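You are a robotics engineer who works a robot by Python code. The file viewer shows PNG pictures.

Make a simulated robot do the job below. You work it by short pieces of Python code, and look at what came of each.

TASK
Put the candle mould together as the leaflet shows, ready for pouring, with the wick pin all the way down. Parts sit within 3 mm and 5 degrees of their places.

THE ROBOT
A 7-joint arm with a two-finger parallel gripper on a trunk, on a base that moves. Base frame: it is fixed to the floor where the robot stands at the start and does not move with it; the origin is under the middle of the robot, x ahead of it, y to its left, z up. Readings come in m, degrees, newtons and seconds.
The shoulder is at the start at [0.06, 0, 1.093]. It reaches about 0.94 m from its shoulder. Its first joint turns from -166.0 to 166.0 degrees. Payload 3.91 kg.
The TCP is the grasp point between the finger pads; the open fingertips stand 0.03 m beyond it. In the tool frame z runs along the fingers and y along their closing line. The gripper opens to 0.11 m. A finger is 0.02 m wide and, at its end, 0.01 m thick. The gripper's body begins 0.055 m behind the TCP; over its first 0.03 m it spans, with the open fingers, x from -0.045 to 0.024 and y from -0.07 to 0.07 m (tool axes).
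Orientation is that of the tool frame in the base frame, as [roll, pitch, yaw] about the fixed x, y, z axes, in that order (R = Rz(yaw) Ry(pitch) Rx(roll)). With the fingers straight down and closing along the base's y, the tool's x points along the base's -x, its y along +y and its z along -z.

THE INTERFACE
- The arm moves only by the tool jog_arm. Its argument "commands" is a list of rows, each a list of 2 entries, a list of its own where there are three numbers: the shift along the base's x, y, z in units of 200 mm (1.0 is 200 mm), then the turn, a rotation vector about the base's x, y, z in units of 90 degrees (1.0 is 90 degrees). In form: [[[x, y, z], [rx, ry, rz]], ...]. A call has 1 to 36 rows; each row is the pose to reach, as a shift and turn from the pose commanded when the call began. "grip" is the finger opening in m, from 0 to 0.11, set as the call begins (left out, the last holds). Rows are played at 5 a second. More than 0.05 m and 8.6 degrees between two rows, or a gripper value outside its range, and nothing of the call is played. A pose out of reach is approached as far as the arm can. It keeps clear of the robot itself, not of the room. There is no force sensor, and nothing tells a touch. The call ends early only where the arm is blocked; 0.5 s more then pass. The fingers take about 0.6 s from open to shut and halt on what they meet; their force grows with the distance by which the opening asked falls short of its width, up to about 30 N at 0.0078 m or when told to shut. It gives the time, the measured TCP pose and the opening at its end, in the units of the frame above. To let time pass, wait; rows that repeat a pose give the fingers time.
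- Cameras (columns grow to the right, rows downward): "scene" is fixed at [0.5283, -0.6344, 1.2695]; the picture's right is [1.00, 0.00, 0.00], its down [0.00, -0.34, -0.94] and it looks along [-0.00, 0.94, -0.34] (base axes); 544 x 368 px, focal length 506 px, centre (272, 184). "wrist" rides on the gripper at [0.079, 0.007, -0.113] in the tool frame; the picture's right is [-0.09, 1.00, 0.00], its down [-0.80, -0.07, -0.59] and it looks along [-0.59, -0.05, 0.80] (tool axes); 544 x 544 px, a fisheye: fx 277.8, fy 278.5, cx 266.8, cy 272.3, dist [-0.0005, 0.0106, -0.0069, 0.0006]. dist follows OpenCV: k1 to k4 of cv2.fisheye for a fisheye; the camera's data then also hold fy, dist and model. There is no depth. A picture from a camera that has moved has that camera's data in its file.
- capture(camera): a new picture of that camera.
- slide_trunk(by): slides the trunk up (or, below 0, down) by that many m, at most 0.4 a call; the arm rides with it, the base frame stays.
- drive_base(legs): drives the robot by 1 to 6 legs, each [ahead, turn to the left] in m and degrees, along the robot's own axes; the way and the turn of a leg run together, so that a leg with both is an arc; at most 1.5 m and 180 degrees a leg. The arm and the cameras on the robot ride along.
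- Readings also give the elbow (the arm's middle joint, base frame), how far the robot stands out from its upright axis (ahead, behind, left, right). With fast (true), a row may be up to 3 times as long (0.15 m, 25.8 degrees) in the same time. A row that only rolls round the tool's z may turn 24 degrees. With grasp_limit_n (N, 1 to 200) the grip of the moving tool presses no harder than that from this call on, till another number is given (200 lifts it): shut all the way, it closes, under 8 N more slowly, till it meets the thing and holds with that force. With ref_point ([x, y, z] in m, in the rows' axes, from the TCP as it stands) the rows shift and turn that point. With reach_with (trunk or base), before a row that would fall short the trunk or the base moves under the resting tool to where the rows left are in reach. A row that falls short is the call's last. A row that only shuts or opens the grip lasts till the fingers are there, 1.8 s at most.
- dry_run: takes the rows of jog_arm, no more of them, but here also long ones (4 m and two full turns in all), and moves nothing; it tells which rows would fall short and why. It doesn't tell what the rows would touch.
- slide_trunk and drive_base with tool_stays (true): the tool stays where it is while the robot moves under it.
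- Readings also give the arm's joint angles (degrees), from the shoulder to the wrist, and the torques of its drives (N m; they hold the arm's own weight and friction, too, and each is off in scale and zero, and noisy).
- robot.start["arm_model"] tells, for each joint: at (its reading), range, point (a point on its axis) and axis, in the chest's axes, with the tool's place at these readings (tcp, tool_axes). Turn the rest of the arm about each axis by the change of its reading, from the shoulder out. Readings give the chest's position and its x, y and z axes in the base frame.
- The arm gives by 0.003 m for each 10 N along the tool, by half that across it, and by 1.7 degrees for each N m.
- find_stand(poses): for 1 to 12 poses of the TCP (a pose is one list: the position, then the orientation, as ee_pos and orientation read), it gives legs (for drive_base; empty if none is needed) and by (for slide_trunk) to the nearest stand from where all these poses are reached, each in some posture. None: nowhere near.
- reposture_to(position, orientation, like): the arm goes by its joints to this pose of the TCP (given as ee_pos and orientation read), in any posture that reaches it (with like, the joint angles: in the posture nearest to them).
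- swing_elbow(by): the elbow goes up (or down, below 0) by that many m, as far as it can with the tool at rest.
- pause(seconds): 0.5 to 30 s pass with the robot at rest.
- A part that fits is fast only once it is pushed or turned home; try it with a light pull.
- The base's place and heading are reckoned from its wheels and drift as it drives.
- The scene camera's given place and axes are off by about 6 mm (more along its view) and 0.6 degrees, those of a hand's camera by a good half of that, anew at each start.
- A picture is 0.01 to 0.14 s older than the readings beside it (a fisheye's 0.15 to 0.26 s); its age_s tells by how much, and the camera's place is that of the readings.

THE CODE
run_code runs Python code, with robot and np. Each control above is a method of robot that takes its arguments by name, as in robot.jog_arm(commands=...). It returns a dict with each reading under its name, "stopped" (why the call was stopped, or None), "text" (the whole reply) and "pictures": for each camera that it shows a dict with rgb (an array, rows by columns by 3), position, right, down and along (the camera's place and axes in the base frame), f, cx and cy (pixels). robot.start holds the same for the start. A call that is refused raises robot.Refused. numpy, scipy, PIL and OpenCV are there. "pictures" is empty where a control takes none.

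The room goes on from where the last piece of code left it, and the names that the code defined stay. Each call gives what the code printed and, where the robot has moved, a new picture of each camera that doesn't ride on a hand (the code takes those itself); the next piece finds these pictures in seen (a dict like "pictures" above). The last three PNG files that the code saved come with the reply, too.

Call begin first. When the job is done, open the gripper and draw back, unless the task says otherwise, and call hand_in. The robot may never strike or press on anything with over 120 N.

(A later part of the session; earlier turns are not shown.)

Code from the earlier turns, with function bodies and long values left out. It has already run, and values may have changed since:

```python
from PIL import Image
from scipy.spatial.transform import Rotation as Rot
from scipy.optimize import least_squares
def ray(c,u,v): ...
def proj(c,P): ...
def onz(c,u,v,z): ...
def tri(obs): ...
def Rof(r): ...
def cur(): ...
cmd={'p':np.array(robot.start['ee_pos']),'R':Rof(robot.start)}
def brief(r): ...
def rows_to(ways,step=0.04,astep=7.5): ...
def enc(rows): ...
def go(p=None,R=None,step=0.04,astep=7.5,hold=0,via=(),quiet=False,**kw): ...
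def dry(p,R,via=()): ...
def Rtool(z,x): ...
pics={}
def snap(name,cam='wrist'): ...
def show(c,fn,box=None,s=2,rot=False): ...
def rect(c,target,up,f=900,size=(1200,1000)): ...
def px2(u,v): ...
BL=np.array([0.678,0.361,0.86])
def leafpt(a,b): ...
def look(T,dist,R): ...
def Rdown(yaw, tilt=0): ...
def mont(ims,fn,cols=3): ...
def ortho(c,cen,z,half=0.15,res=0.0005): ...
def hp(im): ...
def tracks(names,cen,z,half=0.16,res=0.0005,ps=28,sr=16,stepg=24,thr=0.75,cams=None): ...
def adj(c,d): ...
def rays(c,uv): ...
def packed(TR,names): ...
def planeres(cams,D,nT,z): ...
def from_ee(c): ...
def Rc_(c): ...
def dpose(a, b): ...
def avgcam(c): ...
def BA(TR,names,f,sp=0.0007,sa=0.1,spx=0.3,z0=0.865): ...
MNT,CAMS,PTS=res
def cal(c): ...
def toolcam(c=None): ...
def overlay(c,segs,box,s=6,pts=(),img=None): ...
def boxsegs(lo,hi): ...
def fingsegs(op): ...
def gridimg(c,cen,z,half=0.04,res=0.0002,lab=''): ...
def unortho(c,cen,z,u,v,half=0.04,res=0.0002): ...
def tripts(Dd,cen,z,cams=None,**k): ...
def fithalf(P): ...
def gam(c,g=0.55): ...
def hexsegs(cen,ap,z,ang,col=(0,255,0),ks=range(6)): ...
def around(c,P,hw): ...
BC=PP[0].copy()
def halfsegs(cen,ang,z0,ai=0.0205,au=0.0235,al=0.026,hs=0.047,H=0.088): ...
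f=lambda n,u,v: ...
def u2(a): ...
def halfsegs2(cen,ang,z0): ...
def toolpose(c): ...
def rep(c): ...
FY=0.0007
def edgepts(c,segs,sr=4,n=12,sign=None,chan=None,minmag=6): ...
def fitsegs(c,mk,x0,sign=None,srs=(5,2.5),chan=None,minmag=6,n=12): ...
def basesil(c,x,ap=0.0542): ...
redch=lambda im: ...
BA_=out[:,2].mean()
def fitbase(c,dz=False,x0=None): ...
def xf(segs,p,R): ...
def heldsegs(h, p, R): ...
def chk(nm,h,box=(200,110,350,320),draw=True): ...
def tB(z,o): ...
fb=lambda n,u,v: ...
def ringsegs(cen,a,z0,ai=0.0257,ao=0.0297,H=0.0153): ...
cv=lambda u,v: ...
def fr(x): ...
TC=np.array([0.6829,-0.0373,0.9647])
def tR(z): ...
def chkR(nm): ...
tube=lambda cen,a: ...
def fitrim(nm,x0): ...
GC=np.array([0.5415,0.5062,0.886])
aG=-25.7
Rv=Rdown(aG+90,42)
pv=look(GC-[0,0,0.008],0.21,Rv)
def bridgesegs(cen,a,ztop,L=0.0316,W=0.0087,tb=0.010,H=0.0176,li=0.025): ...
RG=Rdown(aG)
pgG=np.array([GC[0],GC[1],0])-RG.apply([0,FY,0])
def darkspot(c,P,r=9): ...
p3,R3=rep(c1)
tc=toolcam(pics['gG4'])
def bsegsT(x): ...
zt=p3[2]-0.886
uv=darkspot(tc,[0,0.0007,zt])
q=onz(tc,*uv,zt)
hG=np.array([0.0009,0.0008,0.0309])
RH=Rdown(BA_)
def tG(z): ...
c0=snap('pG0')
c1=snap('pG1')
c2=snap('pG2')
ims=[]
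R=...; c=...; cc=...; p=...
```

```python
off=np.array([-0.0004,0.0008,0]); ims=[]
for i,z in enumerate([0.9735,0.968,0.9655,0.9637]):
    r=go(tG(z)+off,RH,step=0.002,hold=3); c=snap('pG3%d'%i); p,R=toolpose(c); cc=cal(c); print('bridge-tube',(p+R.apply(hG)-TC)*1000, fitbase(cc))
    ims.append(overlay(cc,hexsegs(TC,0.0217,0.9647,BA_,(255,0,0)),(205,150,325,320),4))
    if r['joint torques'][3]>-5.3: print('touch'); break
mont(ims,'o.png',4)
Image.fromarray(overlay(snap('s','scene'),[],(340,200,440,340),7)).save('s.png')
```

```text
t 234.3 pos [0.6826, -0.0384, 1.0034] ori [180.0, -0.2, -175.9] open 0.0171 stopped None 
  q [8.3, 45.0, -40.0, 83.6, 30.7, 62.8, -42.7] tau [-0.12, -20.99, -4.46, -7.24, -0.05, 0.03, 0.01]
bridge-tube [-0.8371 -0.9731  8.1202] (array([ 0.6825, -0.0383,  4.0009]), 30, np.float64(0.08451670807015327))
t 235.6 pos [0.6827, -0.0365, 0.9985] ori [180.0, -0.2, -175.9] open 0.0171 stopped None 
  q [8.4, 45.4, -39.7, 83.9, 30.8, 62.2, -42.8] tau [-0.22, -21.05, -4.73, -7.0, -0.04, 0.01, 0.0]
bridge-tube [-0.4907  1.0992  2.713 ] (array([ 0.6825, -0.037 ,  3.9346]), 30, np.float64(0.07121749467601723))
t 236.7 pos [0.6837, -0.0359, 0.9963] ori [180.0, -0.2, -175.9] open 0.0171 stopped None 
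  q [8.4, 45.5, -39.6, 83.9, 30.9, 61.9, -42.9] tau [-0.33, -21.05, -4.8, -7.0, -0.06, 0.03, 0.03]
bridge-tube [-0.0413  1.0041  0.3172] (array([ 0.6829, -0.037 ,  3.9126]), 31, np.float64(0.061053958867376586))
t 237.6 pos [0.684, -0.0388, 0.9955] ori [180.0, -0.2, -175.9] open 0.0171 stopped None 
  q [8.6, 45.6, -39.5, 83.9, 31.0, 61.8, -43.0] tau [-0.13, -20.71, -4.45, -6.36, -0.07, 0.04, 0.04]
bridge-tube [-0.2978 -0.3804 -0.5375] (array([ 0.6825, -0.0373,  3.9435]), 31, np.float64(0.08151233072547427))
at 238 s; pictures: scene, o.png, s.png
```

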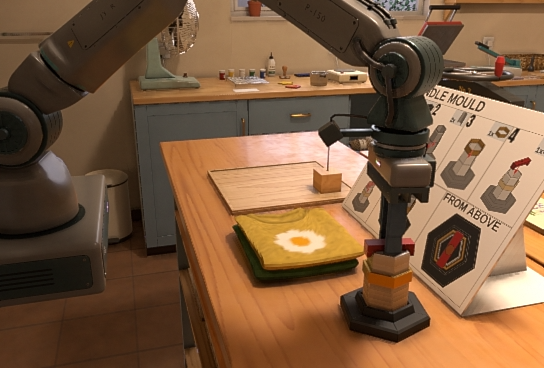

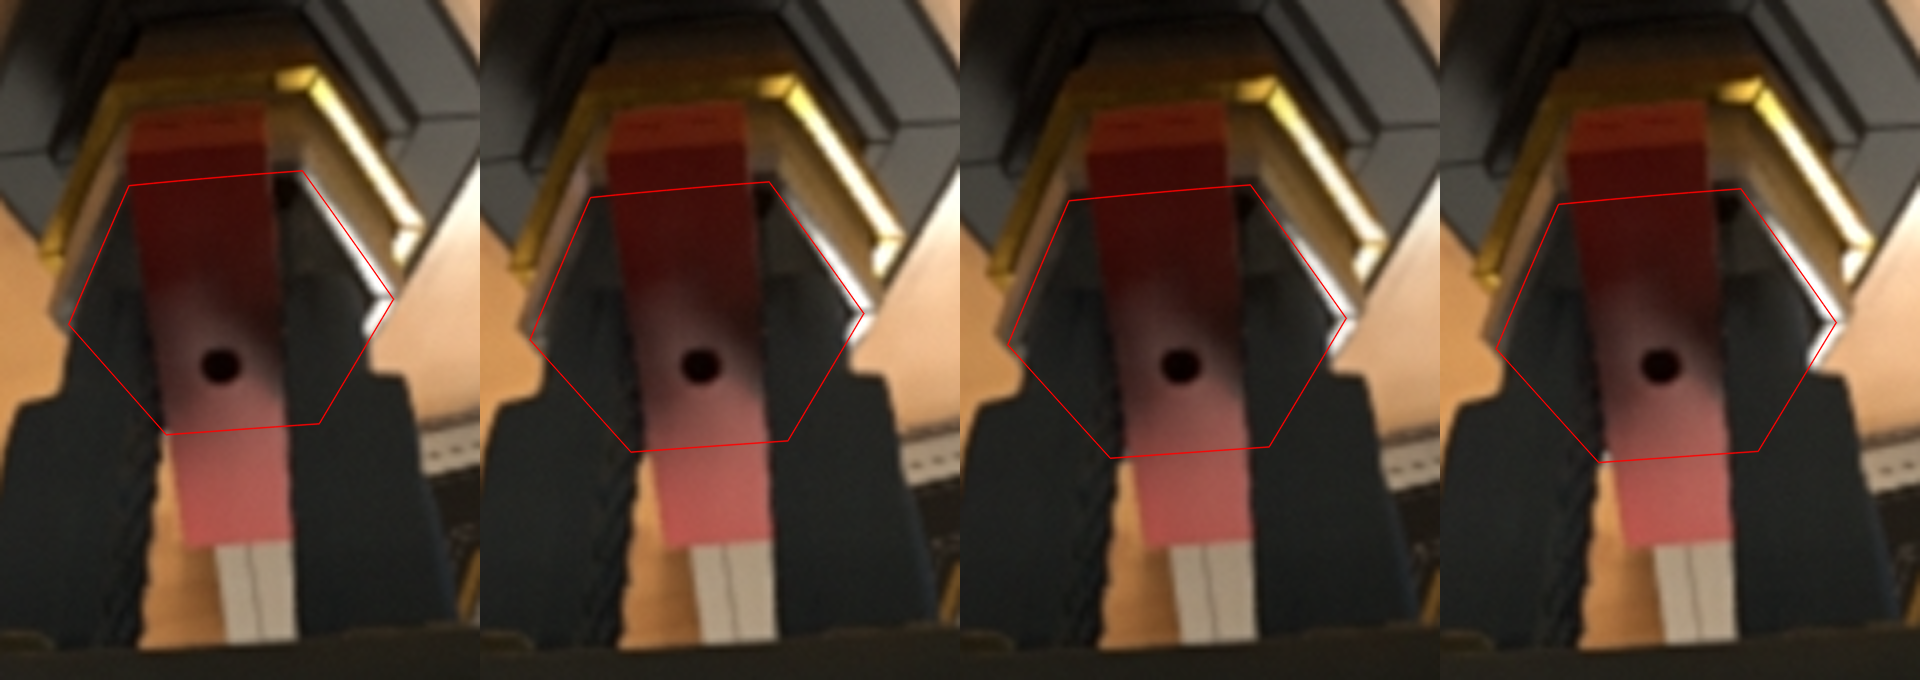

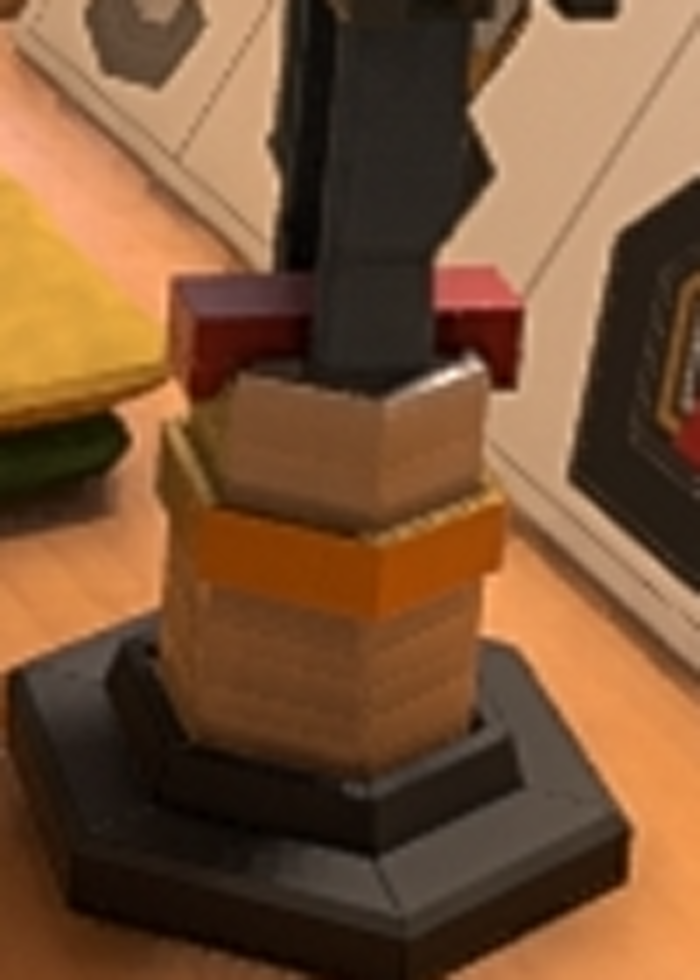

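```python
go(cmd['p']+[0,0,0.0004],grip=0.024,hold=4)
go(cmd['p']+[0,0,0.05],step=0.008,hold=2); snap('rG')
go(cmd['p']+[0,0,0.01],grip=0.08,quiet=True)
T3=np.array([BC[0],BC[1],0.965]); ims=[]; obs=[]
for nm,y,t,d in [('f0',4,0,0.19),('f1',-45,25,0.19),('f2',-86,0,0.19),('f3',45,25,0.19),('f4',94,0,0.19)]:
    R=Rdown(y,t); go(look(T3,d,R),R,hold=4,quiet=True); c=snap(nm); cc=cal(c); CAMS[nm]=cc
    uv=darkspot(cc,[TC[0],TC[1],0.9747],r=9); obs.append((cc,*uv)); print(nm,onz(cc,*uv,0.9747),fitbase(cc))
    ims.append(gridimg(cc,BC,0.9747,lab=nm,res=0.0002))
print(tri(obs)); mont(ims,'o.png',3)
```

```text
t 239.0 pos [0.6837, -0.0388, 0.9952] ori [180.0, -0.2, -175.9] open 0.0241 stopped None 
  q [8.6, 45.6, -39.5, 84.0, 31.0, 61.7, -43.0] tau [-0.24, -21.02, -4.25, -6.67, -0.04, 0.02, 0.02]
t 240.9 pos [0.682, -0.0378, 1.0456] ori [180.0, -0.1, -175.9] open 0.0241 stopped None 
  q [7.5, 42.5, -42.1, 81.3, 29.3, 67.5, -41.8] tau [-0.86, -19.87, -4.32, -7.37, -0.03, 0.13, 0.06]
f0 [ 0.6816 -0.0383  0.9747] (array([ 0.6818, -0.0381,  3.7402]), 46, np.float64(0.11058187447749358))
f1 [ 0.6825 -0.0376  0.9747] (array([ 0.6823, -0.037 ,  3.7018]), 41, np.float64(0.08846189018843216))
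f2 [ 0.683  -0.0384  0.9747] (array([ 0.6829, -0.0377,  4.1054]), 49, np.float64(0.083337942941666))
f3 [ 0.6829 -0.0373  0.9747] (array([ 0.6829, -0.038 ,  3.9481]), 33, np.float64(0.10244612602375941))
f4 [ 0.6817 -0.0385  0.9747] (array([ 0.6822, -0.0371,  4.011 ]), 51, np.float64(0.16166320347667387))
(array([ 0.6823, -0.0381,  0.9749]), [[0.4, 1.1], [-0.8, 0.4], [-1.2, -0.3], [-0.3, -1.0], [-0.9, 0.7]])
at 255 s; pictures: scene, o.png
```

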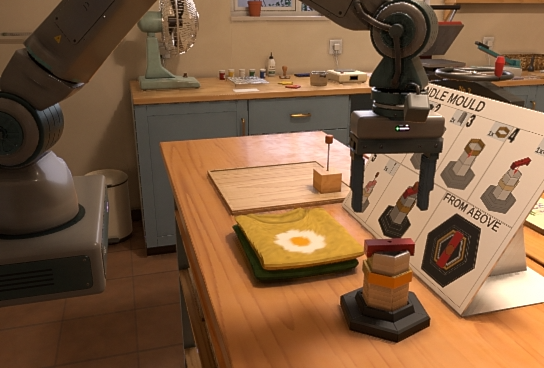

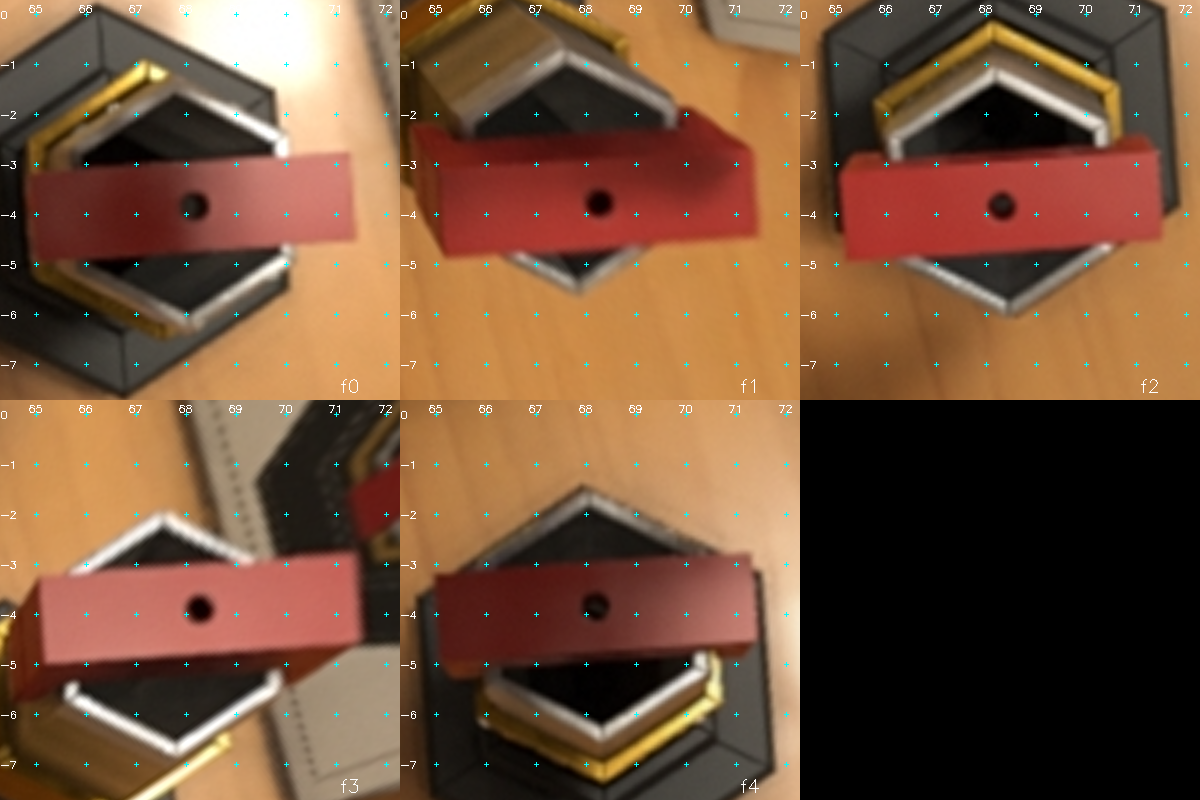

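```python
T4=np.array([0.657,0.452,0.955]); ims=[]
go([0.60,0.15,1.12],Rdown(30),via=[(cmd['p']+[0,0,0.04],cmd['R'])],quiet=True)
go([0.58,0.42,1.10],Rdown(10),quiet=True)
vp=[('k0',-27,40,0.20),('k1',15,35,0.20),('k2',63,35,0.20)]
for nm,y,t,d in vp:
    R=Rdown(y,t); p=look(T4,d,R); tips=[p+R.apply([sx,sy,0.03]) for sx in(-.01,.01) for sy in(-.056,-0.04,0.04,.056)]
    print(nm,p,'tip',p+R.apply([0,0,0.03]),'min dist tips-knob',min(np.linalg.norm(q-[0.658,0.454,0.99]) for q in tips),'leaf',min((q-BL)@np.array([-0.855,-0.245,0.456]) for q in tips))
    go(p,R,hold=4,quiet=True); c=snap(nm); CAMS[nm]=cal(c)
    ims.append(overlay(CAMS[nm],[],(190,90,330,290),5,pts=[[0.6564,0.4507,0.9139],[0.6581,0.4541,0.9928]]))
mont(ims,'o.png',3)
```

```text
k0 [0.6275 0.4592 1.0354] tip [0.6446 0.4504 1.0124] min dist tips-knob 0.03903763258304811 leaf 0.04009387475718313
k1 [0.6371 0.4394 1.0377] tip [0.6537 0.4439 1.0131] min dist tips-knob 0.03880182281948034 leaf 0.06472834138130576
k2 [0.653  0.4288 1.0377] tip [0.6608 0.4441 1.0131] min dist tips-knob 0.040436809709521196 leaf 0.025321285324658042
at 266 s; pictures: scene
```

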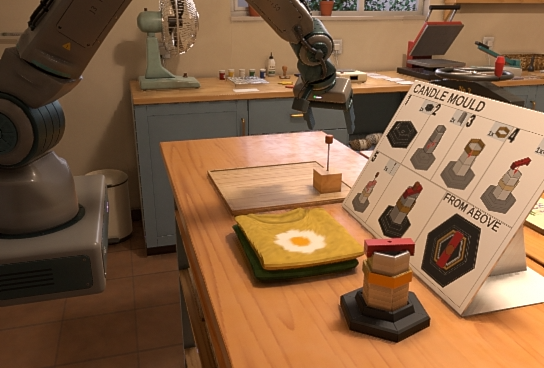

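View /workdir/runs/start0/o.png

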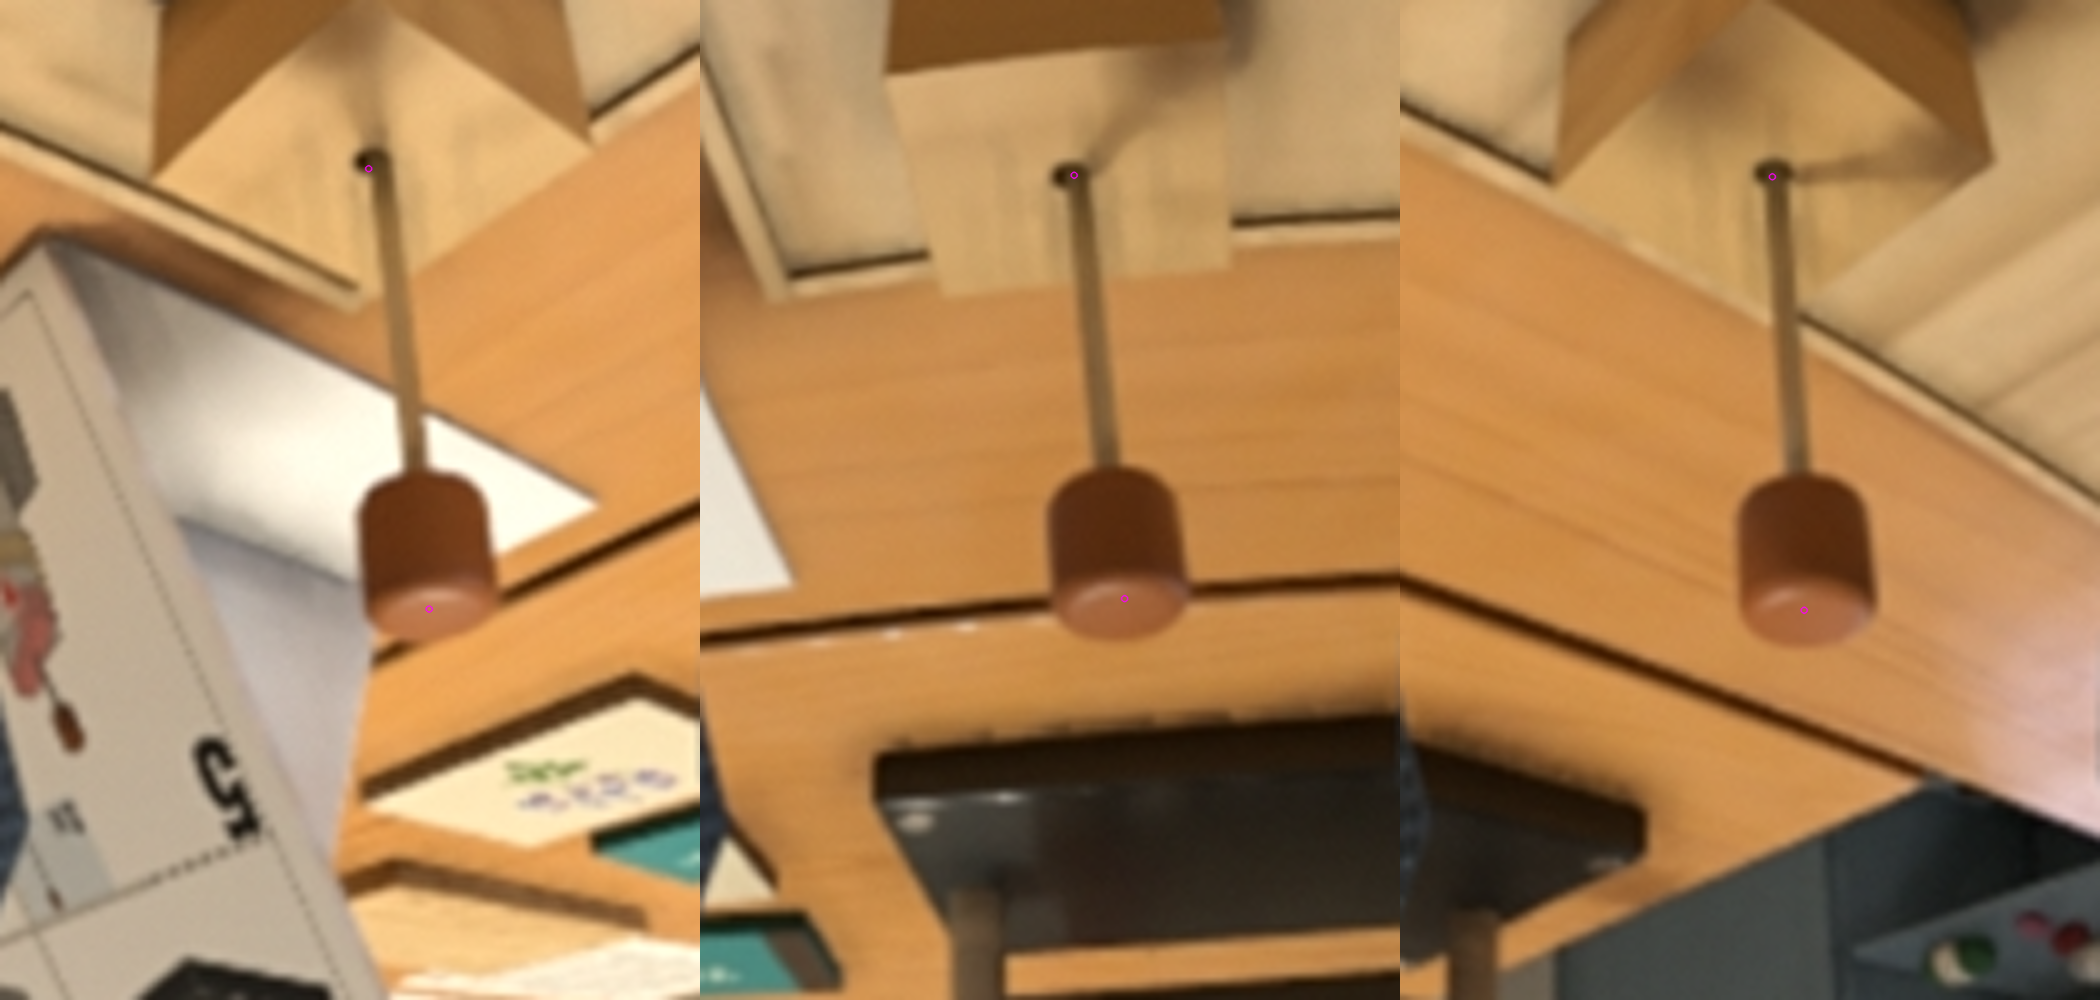

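```python
cvk=lambda u,v:(190+((u%700)+.5)/5-.5,90+(v+.5)/5-.5)
L={'k0':[(381,180),(414,465),(428,555)],'k1':[(1079,190),(1105,460),(1117,553)],'k2':[(1776,190),(1797,470),(1805,560)]}
def linedist(c,uv,P,d):
    o,r=ray(c,*uv); n=np.cross(r,d); n/=np.linalg.norm(n); return (P-o)@n*1000
f_=lambda x:np.array([linedist(CAMS[n],cvk(*q),np.array([x[0],x[1],0.985]),np.array([x[2],x[3],1])) for n in L for q in L[n]])
s=least_squares(f_,[0.658,0.454,0,0],x_scale='jac'); print(s.x,s.fun,'lean',np.degrees(np.hypot(*s.x[2:])),np.degrees(np.arctan2(s.x[3],s.x[2])))
print(tri([(CAMS[n],*cvk(*L[n][2])) for n in L]))
KP=np.array([s.x[0],s.x[1],0.985]); KD=np.array([s.x[2],s.x[3],1]); KD/=np.linalg.norm(KD)
def circ(cen,r,R=None,col=(0,255,0),n=16):
    R=R or Rot.identity(); P=[np.array(cen)+R.apply(r*u2(360*k/n)) for k in range(n+1)]; return [(P[k],P[k+1],col) for k in range(n)]
sg=circ(KP+KD*0.008,0.0086)+circ(KP-KD*0.008,0.0086)+[(KP,KP-KD*0.072,(255,0,0))]
mont([overlay(CAMS[n],sg,(230,110,310,230),8) for n in L],'o2.png',3)
```

```text
[0.6579 0.454  0.0136 0.0289] [ 0.4215  0.1855  0.6499 -0.4697 -0.8005 -0.4543  0.3522  0.3035  0.4855] lean 1.8294385250936105 64.82638481077217
(array([0.658 , 0.4542, 0.9854]), [[-0.5, 0.5], [1.0, -0.7], [-0.7, 0.3]])
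at 266 s; pictures: o2.png
```

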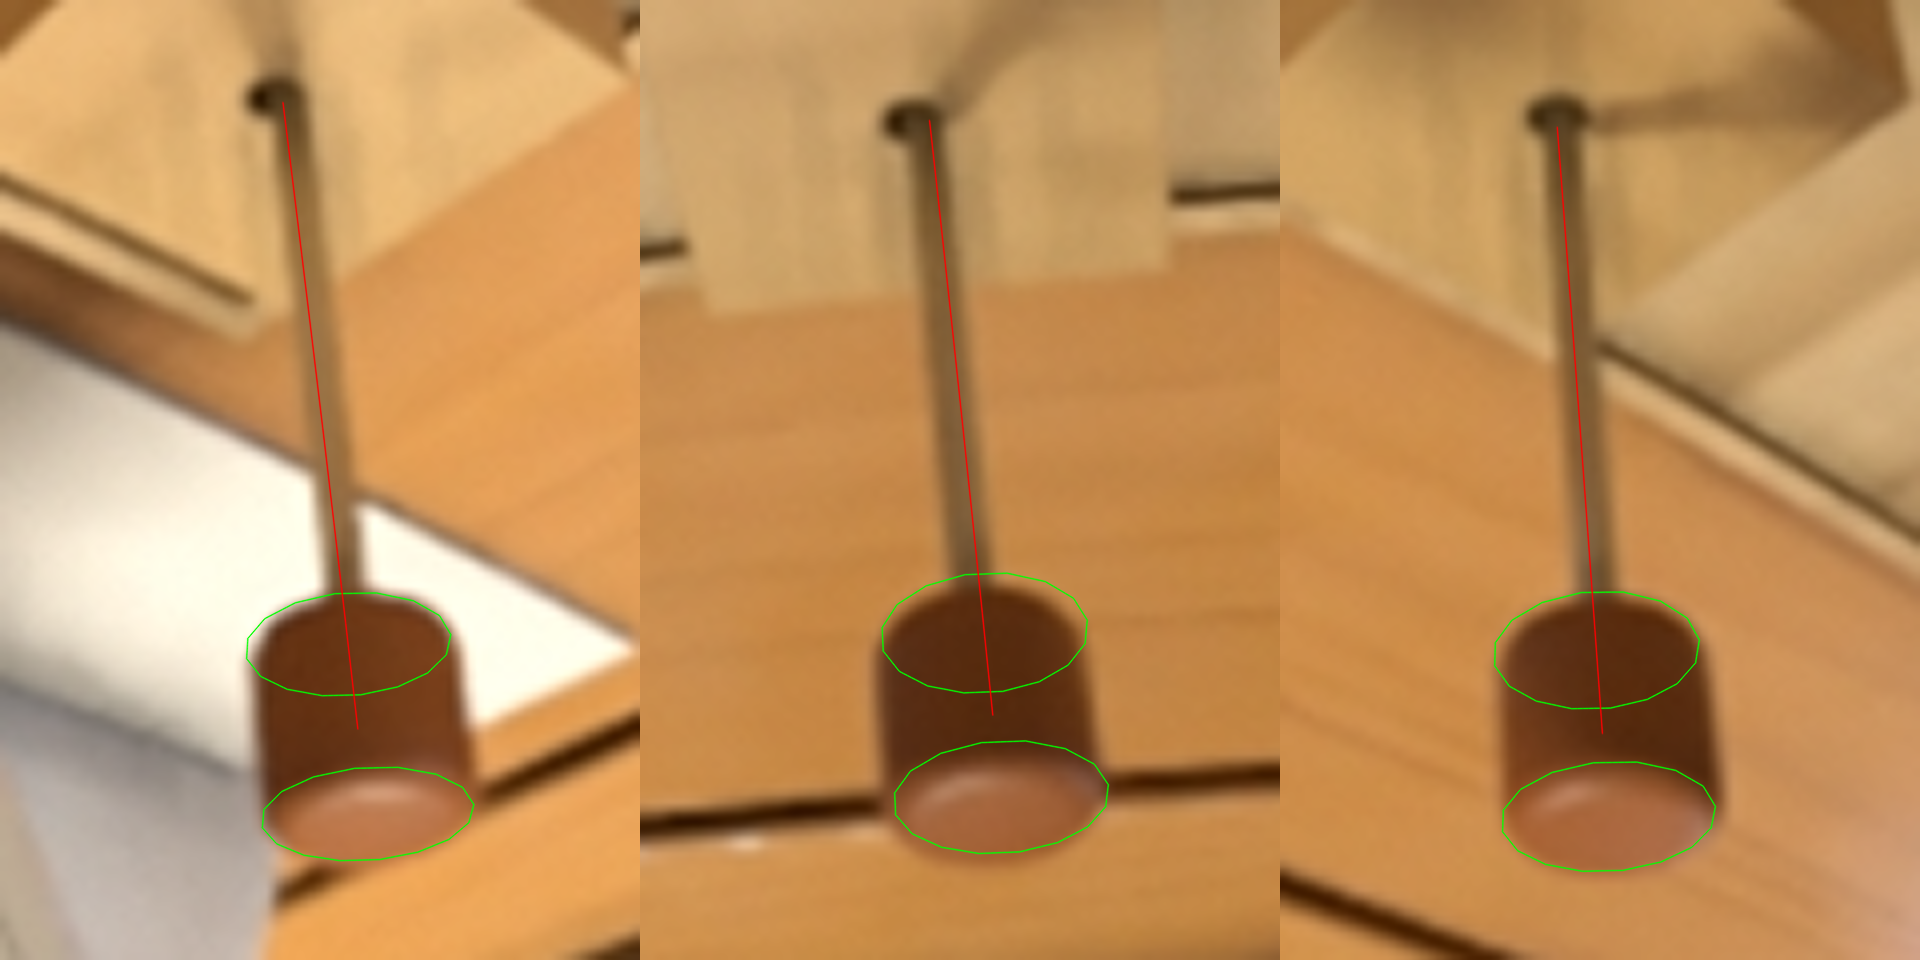

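```python
RK=Rtool(-KD,-u2(-25.2))
def pK(d): return KP+KD*d-RK.apply([0,FY,0])
go(pK(0.09),RK,via=[(cmd['p']+[0,0,0.05],cmd['R'])],grip=0.034,quiet=True)
go(pK(0.046),RK,step=0.012,hold=4); c1=snap('gK1'); p,R=rep(c1); print('knob in tool',R.inv().apply(KP-p)*1000)
go(pK(0.024),RK,step=0.006,hold=4); c2=snap('gK2'); p,R=rep(c2); print('knob in tool',R.inv().apply(KP-p)*1000)
mont([overlay(cal(c),sg,(200,150,330,290),6) for c in (c1,c2)],'o3.png',2)
```

```text
t 271.4 pos [0.6599, 0.4537, 1.0307] ori [-178.5, -0.2, 154.8] open 0.0343 stopped None 
  q [-19.2, 43.4, -6.7, 70.7, 4.2, 67.5, 53.3] tau [-0.11, -22.72, -0.89, -7.64, 0.0, 0.06, 0.0]
tool [0.6594 0.4538 1.0314] minus cmd mm [ 1.1377 -0.919   0.3721] rot err [0.3574 0.0257 0.0296]
knob in tool [ 1.279   0.8068 46.37  ]
t 273.1 pos [0.6585, 0.4531, 1.009] ori [-178.5, -0.2, 154.8] open 0.0343 stopped None 
  q [-19.2, 44.5, -6.6, 72.5, 4.3, 64.6, 53.2] tau [-0.14, -23.19, -0.85, -7.66, -0.01, 0.02, 0.02]
tool [0.6585 0.4523 1.009 ] minus cmd mm [ 0.5541 -1.7751 -0.0421] rot err [0.3291 0.0468 0.0416]
knob in tool [ 1.1799  1.9532 23.9277]
at 273 s; pictures: scene, o3.png
```

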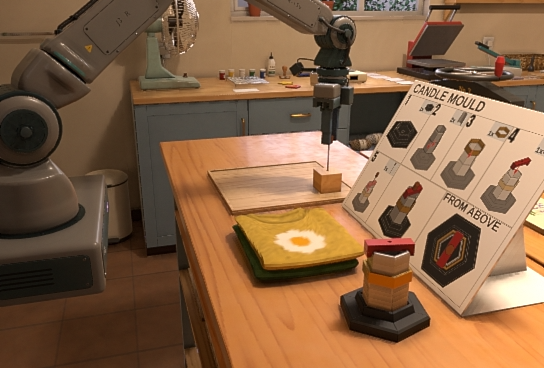

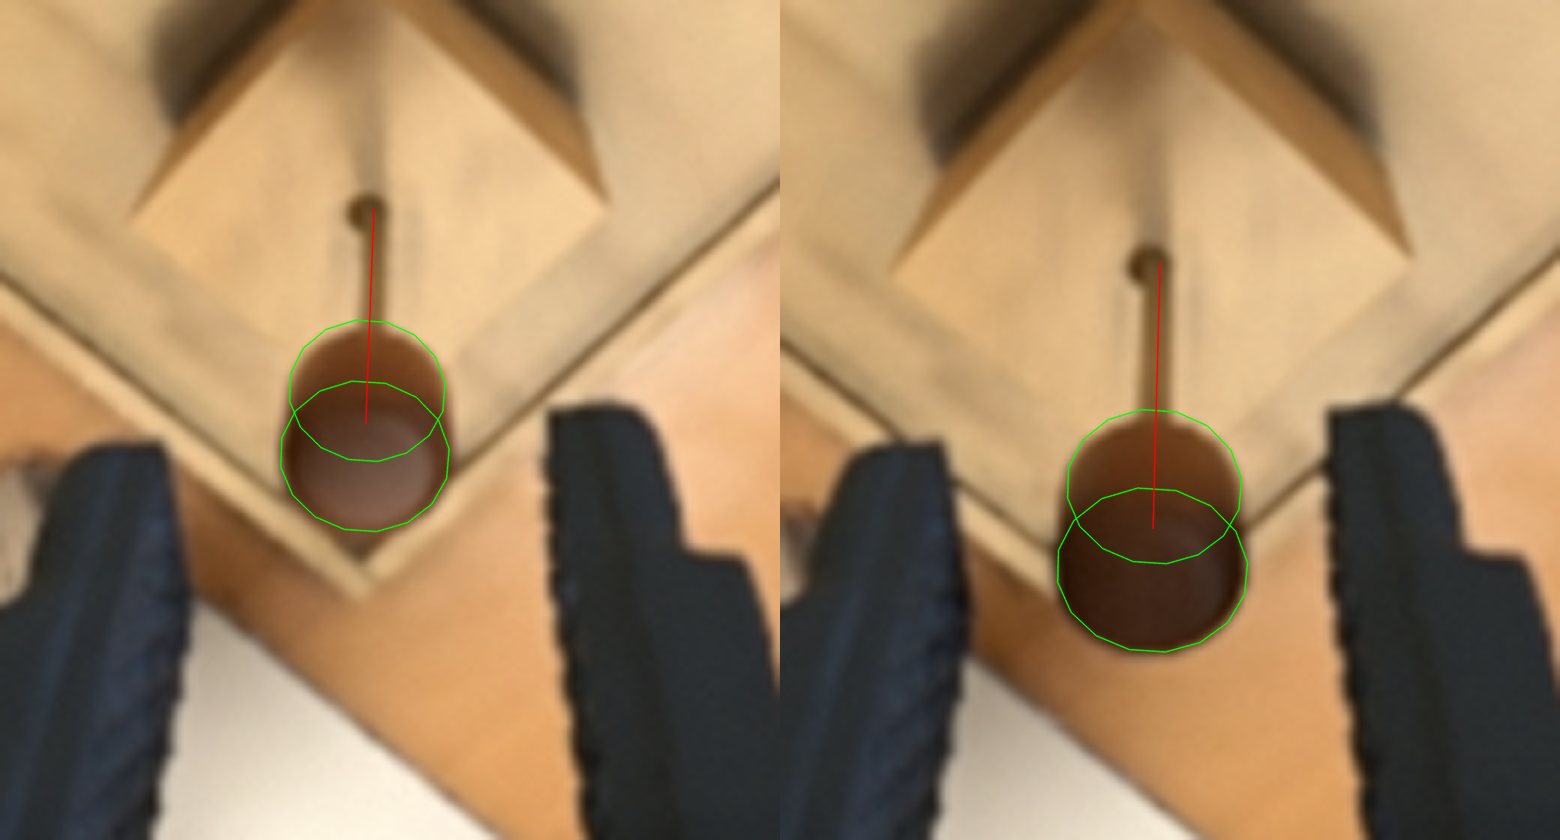

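```python
go(cmd['p']+RK.apply([0.0008,0.0003,0]),hold=2,quiet=True)
go(grip=0.0,hold=6,grasp_limit_n=20); c1=snap('gK3'); p3,R3=rep(c1)
RU=Rdown(-25.2)
pu=cmd['p'].copy(); pu[:2]-=KD[:2]*(pu[2]-0.914)+0.0006*u2(64.8)[:2]; pu[2]+=0.003
go(pu,RU,step=0.001,hold=3); c2=snap('gK4'); rep(c2)
go(pu+[0,0,0.02],RU,step=0.004,hold=2); c3=snap('gK5')
mont([overlay(c,[],(210,150,320,290),6) for c in (c1,c2,c3)],'o4.png',3)
```

```text
t 276.0 pos [0.6581, 0.4537, 1.0083] ori [-178.5, -0.1, 154.8] open 0.0165 stopped None 
  q [-19.3, 44.4, -6.6, 72.7, 4.3, 64.5, 53.3] tau [-0.21, -22.9, -0.64, -7.64, 0.01, -0.01, -0.02]
tool [0.6584 0.4534 1.0084] minus cmd mm [ 1.0969 -1.2624 -0.6139] rot err [ 0.3772 -0.1026  0.032 ]
t 277.7 pos [0.6555, 0.4501, 1.0124] ori [179.8, 0.0, 154.8] open 0.0165 stopped None 
  q [-18.7, 42.8, -6.3, 75.1, 4.9, 62.1, 52.6] tau [0.05, -22.6, -0.79, -7.31, 0.01, -0.1, -0.02]
tool [0.6559 0.4495 1.0124] minus cmd mm [ 0.0585 -1.9278  0.4293] rot err [ 0.1702 -0.157   0.0109]
t 279.4 pos [0.6558, 0.4505, 1.0309] ori [179.8, 0.0, 154.8] open 0.0165 stopped None 
  q [-18.9, 41.7, -6.4, 73.8, 4.8, 64.5, 52.7] tau [-0.08, -22.2, -0.8, -7.41, -0.05, -0.07, 0.07]
at 279 s; pictures: scene, o4.png
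```

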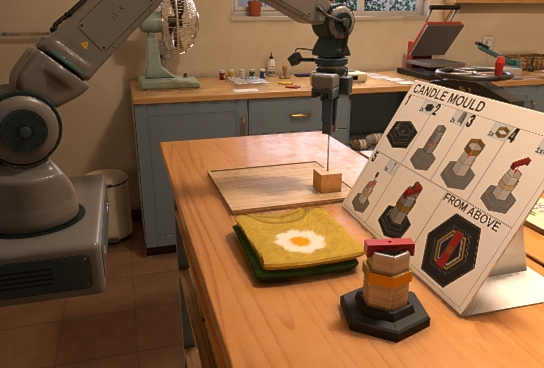

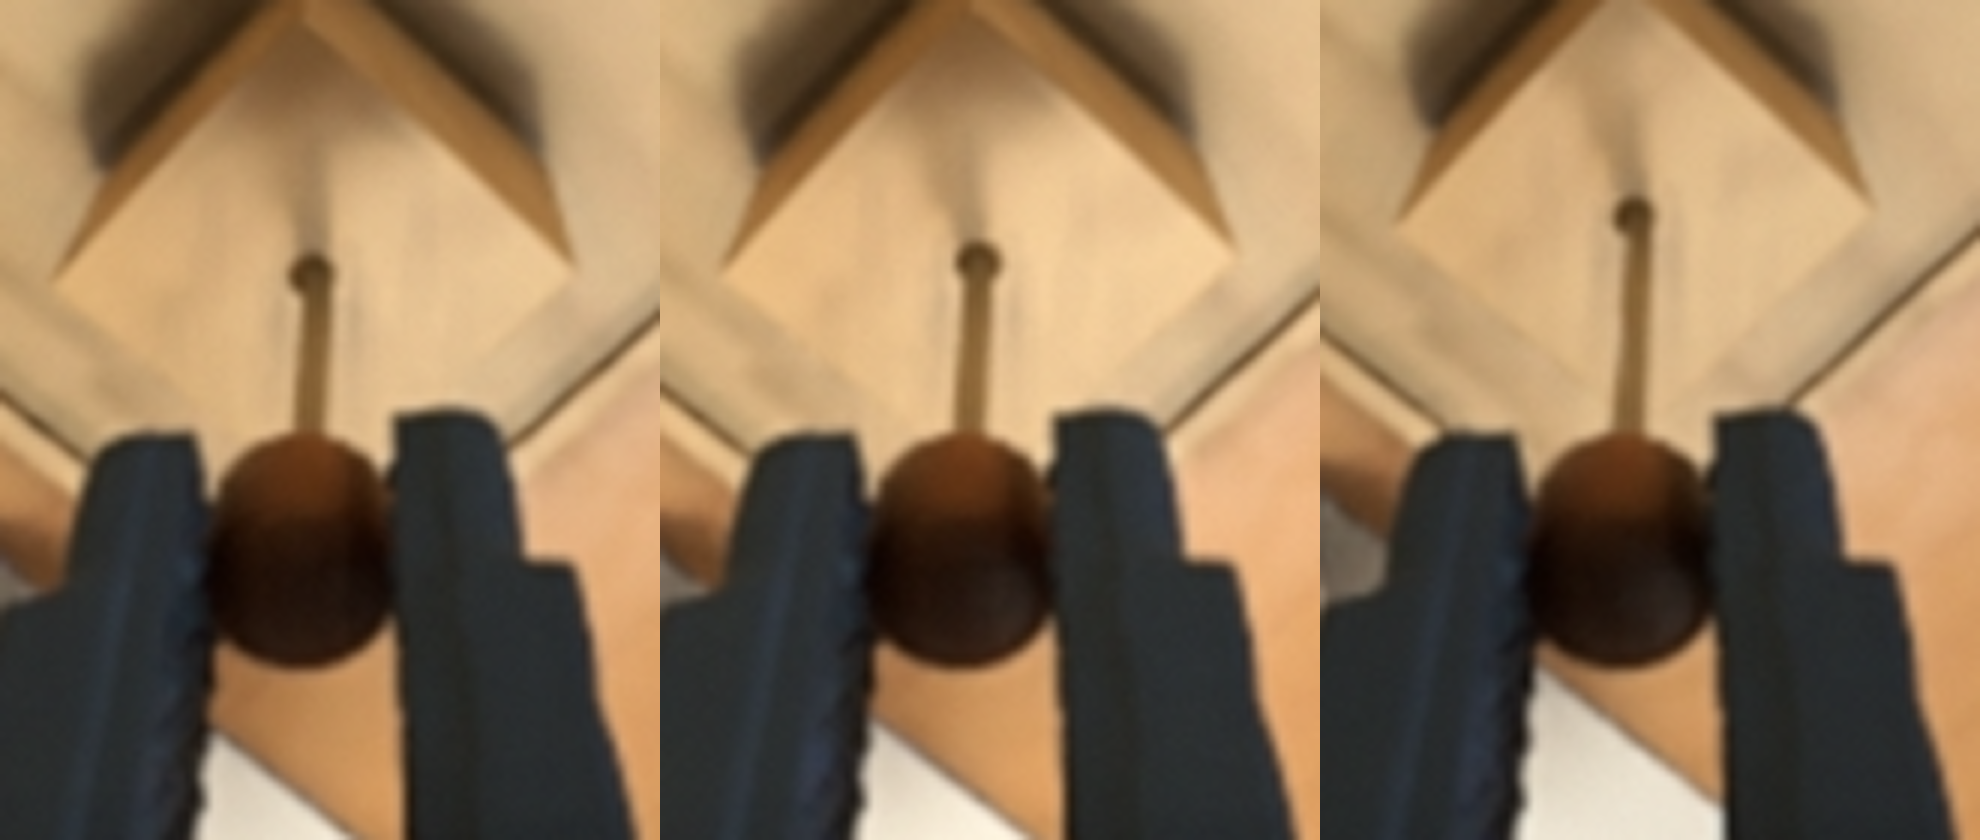

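```python
go(pu+[0,0,0.06],RU,step=0.005,hold=1,quiet=True)
go(pu+[0,0,0.13],RU,step=0.02,hold=2); c=snap('gK6')
ps=np.array([0.55,-0.20,1.10]); ims=[]; SP=[]
go(ps,Rdown(-80),via=[([0.58,0.3,1.16],RU),([0.55,-0.12,1.16],Rdown(-60))],step=0.03,hold=3,quiet=True)
for y in (-80,-35,0,45,100):
    go(ps,Rdown(y),hold=4,quiet=True); w_=snap('pw%d'%y); s_=snap('ps%d'%y,'scene'); p,R=toolpose(w_); SP.append((s_,p,R))
    ims.append(overlay(s_,[],(270,150,330,330),6))
mont(ims,'o5.png',5)
mont([overlay(pics[n],[],(225,140,305,280),7) for n in ('gK6','pw0','pw100')],'o6.png',3)
```

```text
t 283.0 pos [0.6548, 0.451, 1.1414] ori [179.8, 0.0, 154.8] open 0.0165 stopped None 
  q [-18.7, 37.5, -6.8, 62.9, 4.2, 79.7, 53.3] tau [-0.05, -21.2, -0.73, -8.4, 0.02, -0.03, 0.04]
at 298 s; pictures: scene, o5.png, o6.png
```

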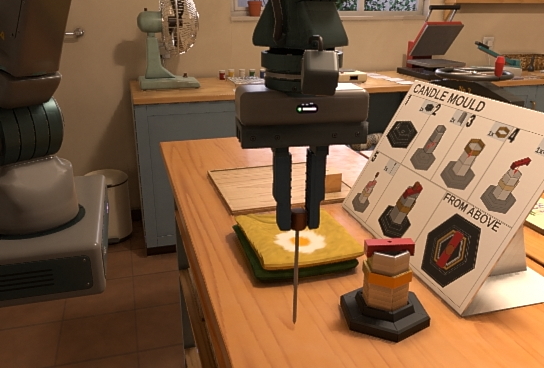

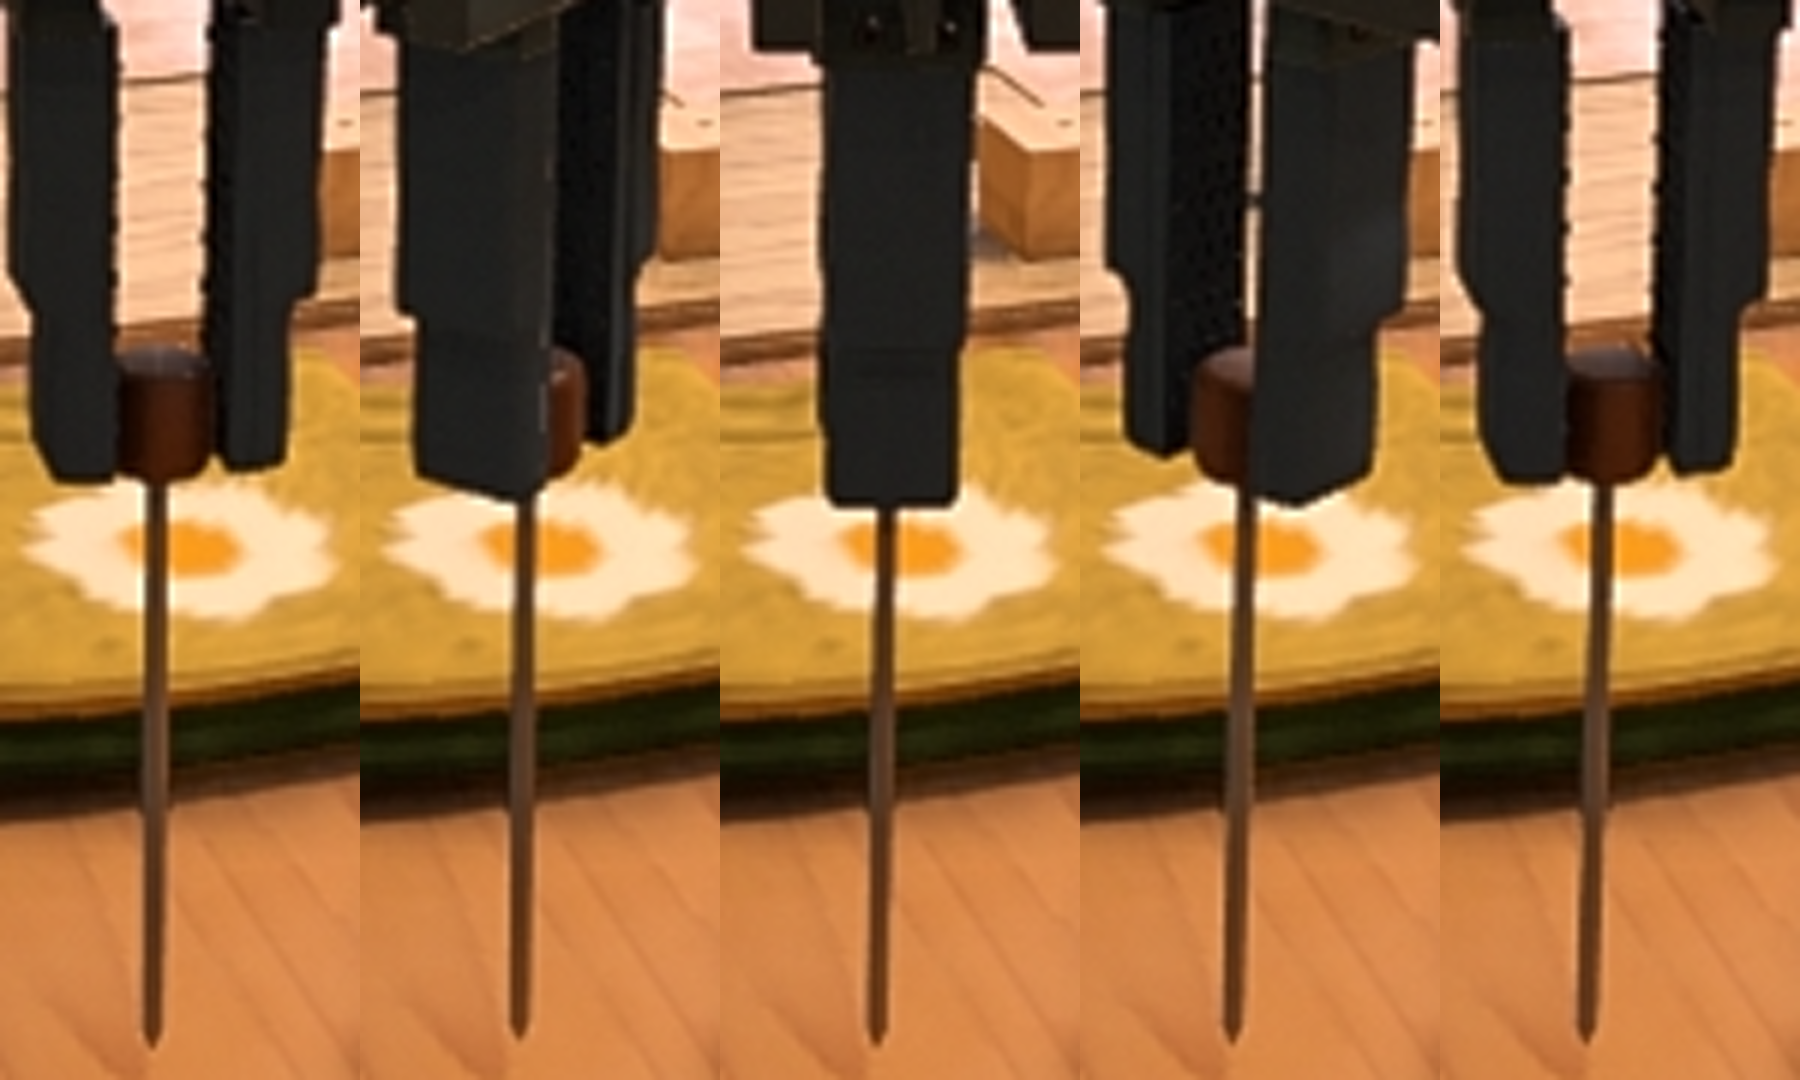

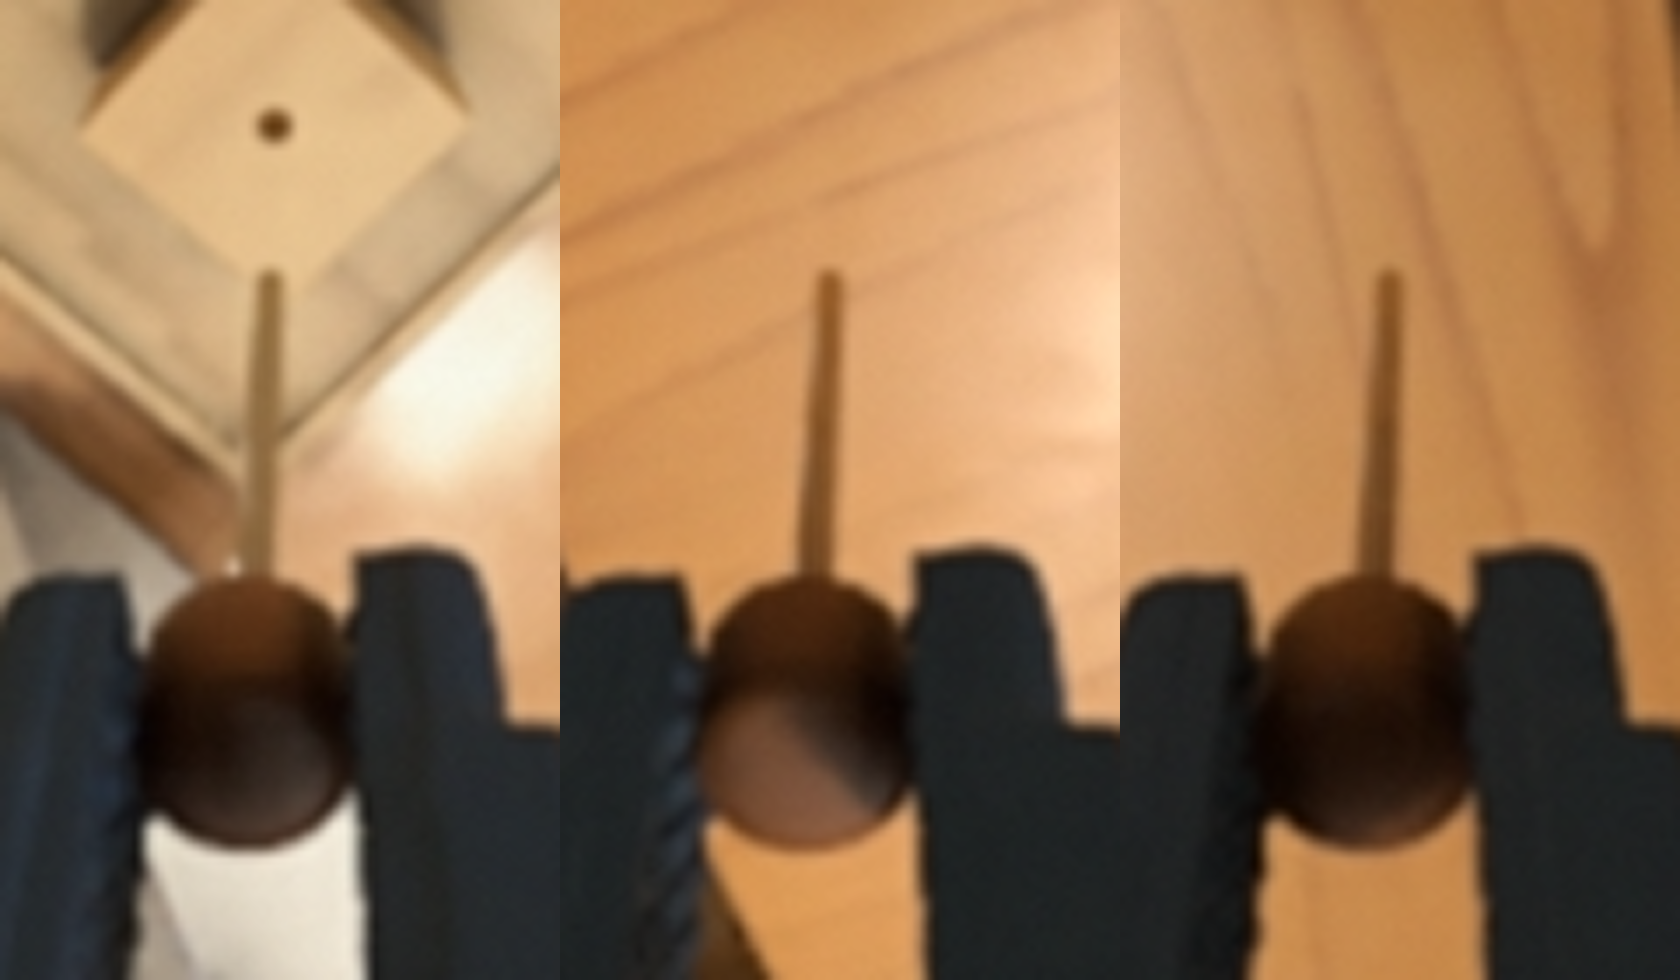

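```python
cs=lambda u,v:np.array([270+((u%360)+.5)/6-.5,150+(v+.5)/6-.5])
tipo=[(152,1050),(519,1042),(877,1049),(1233,1046),(1587,1047)]; upo=[(157,490),(526,505),(886,515),(1247,505),(1602,492)]
# fingertip level (z=0.03) seen side-on: mean of near and far bottom edges
def fsc(x):
    r=[]
    for (s_,p,R),t,u in zip(SP,tipo,upo):
        r+=list(proj(s_,p+R.apply(x[:3]))+x[5:7]-cs(*t)); r.append((proj(s_,p+R.apply([x[3],x[4],0.038]))+x[5:7]-cs(*u))[0])
    s_,p,R=SP[2]; r.append(3*(proj(s_,p+R.apply([0,-0.018,0.03]))+x[5:7]-cs(890,507))[1])
    return r
s=least_squares(fsc,[0,0,0.135,0,0,0,0],x_scale='jac'); print(s.x[:5]*1000,s.x[5:],np.round(s.fun,1))
tc=toolcam(pics['gK6']); cw=lambda u,v:(225+((u%560)+.5)/7-.5,140+(v+.5)/7-.5)
for z in (0.133,0.135,0.137,0.139): print(z,onz(tc,*cw(269.5,268),z)*1000)
print('knob top',onz(tc,*cw(245,757),0.0145)*1000,'shaft',onz(tc,*cw(256,560),0.045)*1000)
print('tip z in block was',p3[2]-s.x[2])
```

```text
[ -0.6052   0.9284 141.8183  -0.108    0.5335] [ 1.8886 -4.4244] [-0.  -0.  -0.1  0.3 -1.   0.1 -0.2  0.7 -0.4  0.5  0.4  0.3 -0.3 -0.1 -0.3 -0. ]
0.133 [  2.2859   1.3925 133.    ]
0.135 [  1.672    1.3076 135.    ]
0.137 [  1.0581   1.2226 137.    ]
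0.139 [  0.4442   1.1377 139.    ]
knob top [ 0.3972  0.8996 14.5   ] shaft [ 2.2807  1.3569 45.    ]
tip z in block was 0.866568236622304
at 298 s; pictures: none, as the robot has not moved
```

```python
hK=np.array([-0.0001,0.0010,0.1405]); HH=np.array([0.6825,-0.0382,0.9747])
RI=Rot.from_rotvec([-0.05,-0.18,0],degrees=True)*Rdown(BA_)
def tK(dz): return HH+[0,0,dz]-Rdown(BA_).apply(hK)
go(tK(0.05),RI,via=[([0.56,-0.18,1.17],Rdown(50)),(tK(0.06)+[-0.03,0,0],RI)],step=0.03,hold=2,quiet=True)
def chkK(nm):
    c=snap(nm); p,R=toolpose(c); cc=cal(c); uv=darkspot(cc,HH,r=7); h=onz(cc,*uv,0.9747); t=p+R.apply(hK)
    print(nm,'hole',h,'tip-hole mm',(t-h)*1000,'axis tilt',np.degrees(R.apply([0,0,1])[:2]))
    return cc,t,h
go(tK(0.02),RI,step=0.008,hold=3); cc,t,h=chkK('pK1')
off=np.r_[(h-t)[:2],0]*0.9
go(tK(0.012)+off,RI,step=0.003,hold=3); cc2,t2,h2=chkK('pK2')
mont([overlay(cc,[],(230,135,300,215),10,pts=[h,[t[0],t[1],0.9747]]),overlay(cc2,[],(230,135,300,215),10,pts=[h2,[t2[0],t2[1],0.9747]])],'o7.png',2)
```

```text
t 303.5 pos [0.6817, -0.0394, 1.1342] ori [-180.0, 0.4, -175.9] open 0.0165 stopped None 
  q [27.3, 32.2, -9.7, 73.2, 5.4, 74.7, -25.5] tau [-0.15, -20.23, -0.93, -8.19, -0.03, 0.08, 0.02]
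pK1 hole [ 0.682  -0.0382  0.9747] tip-hole mm [-0.291  -0.4053 19.4236] axis tilt [ 0.3938 -0.0236]
t 304.8 pos [0.6821, -0.039, 1.1255] ori [-180.0, 0.4, -175.9] open 0.0165 stopped None 
  q [27.3, 32.5, -9.6, 74.0, 5.4, 73.6, -25.6] tau [-0.05, -20.18, -0.84, -8.08, -0.03, 0.03, -0.01]
pK2 hole [ 0.6827 -0.0392  0.9747] tip-hole mm [ 0.8005 -0.6002 10.8776] axis tilt [ 0.3612 -0.0246]
at 305 s; pictures: scene, o7.png
```

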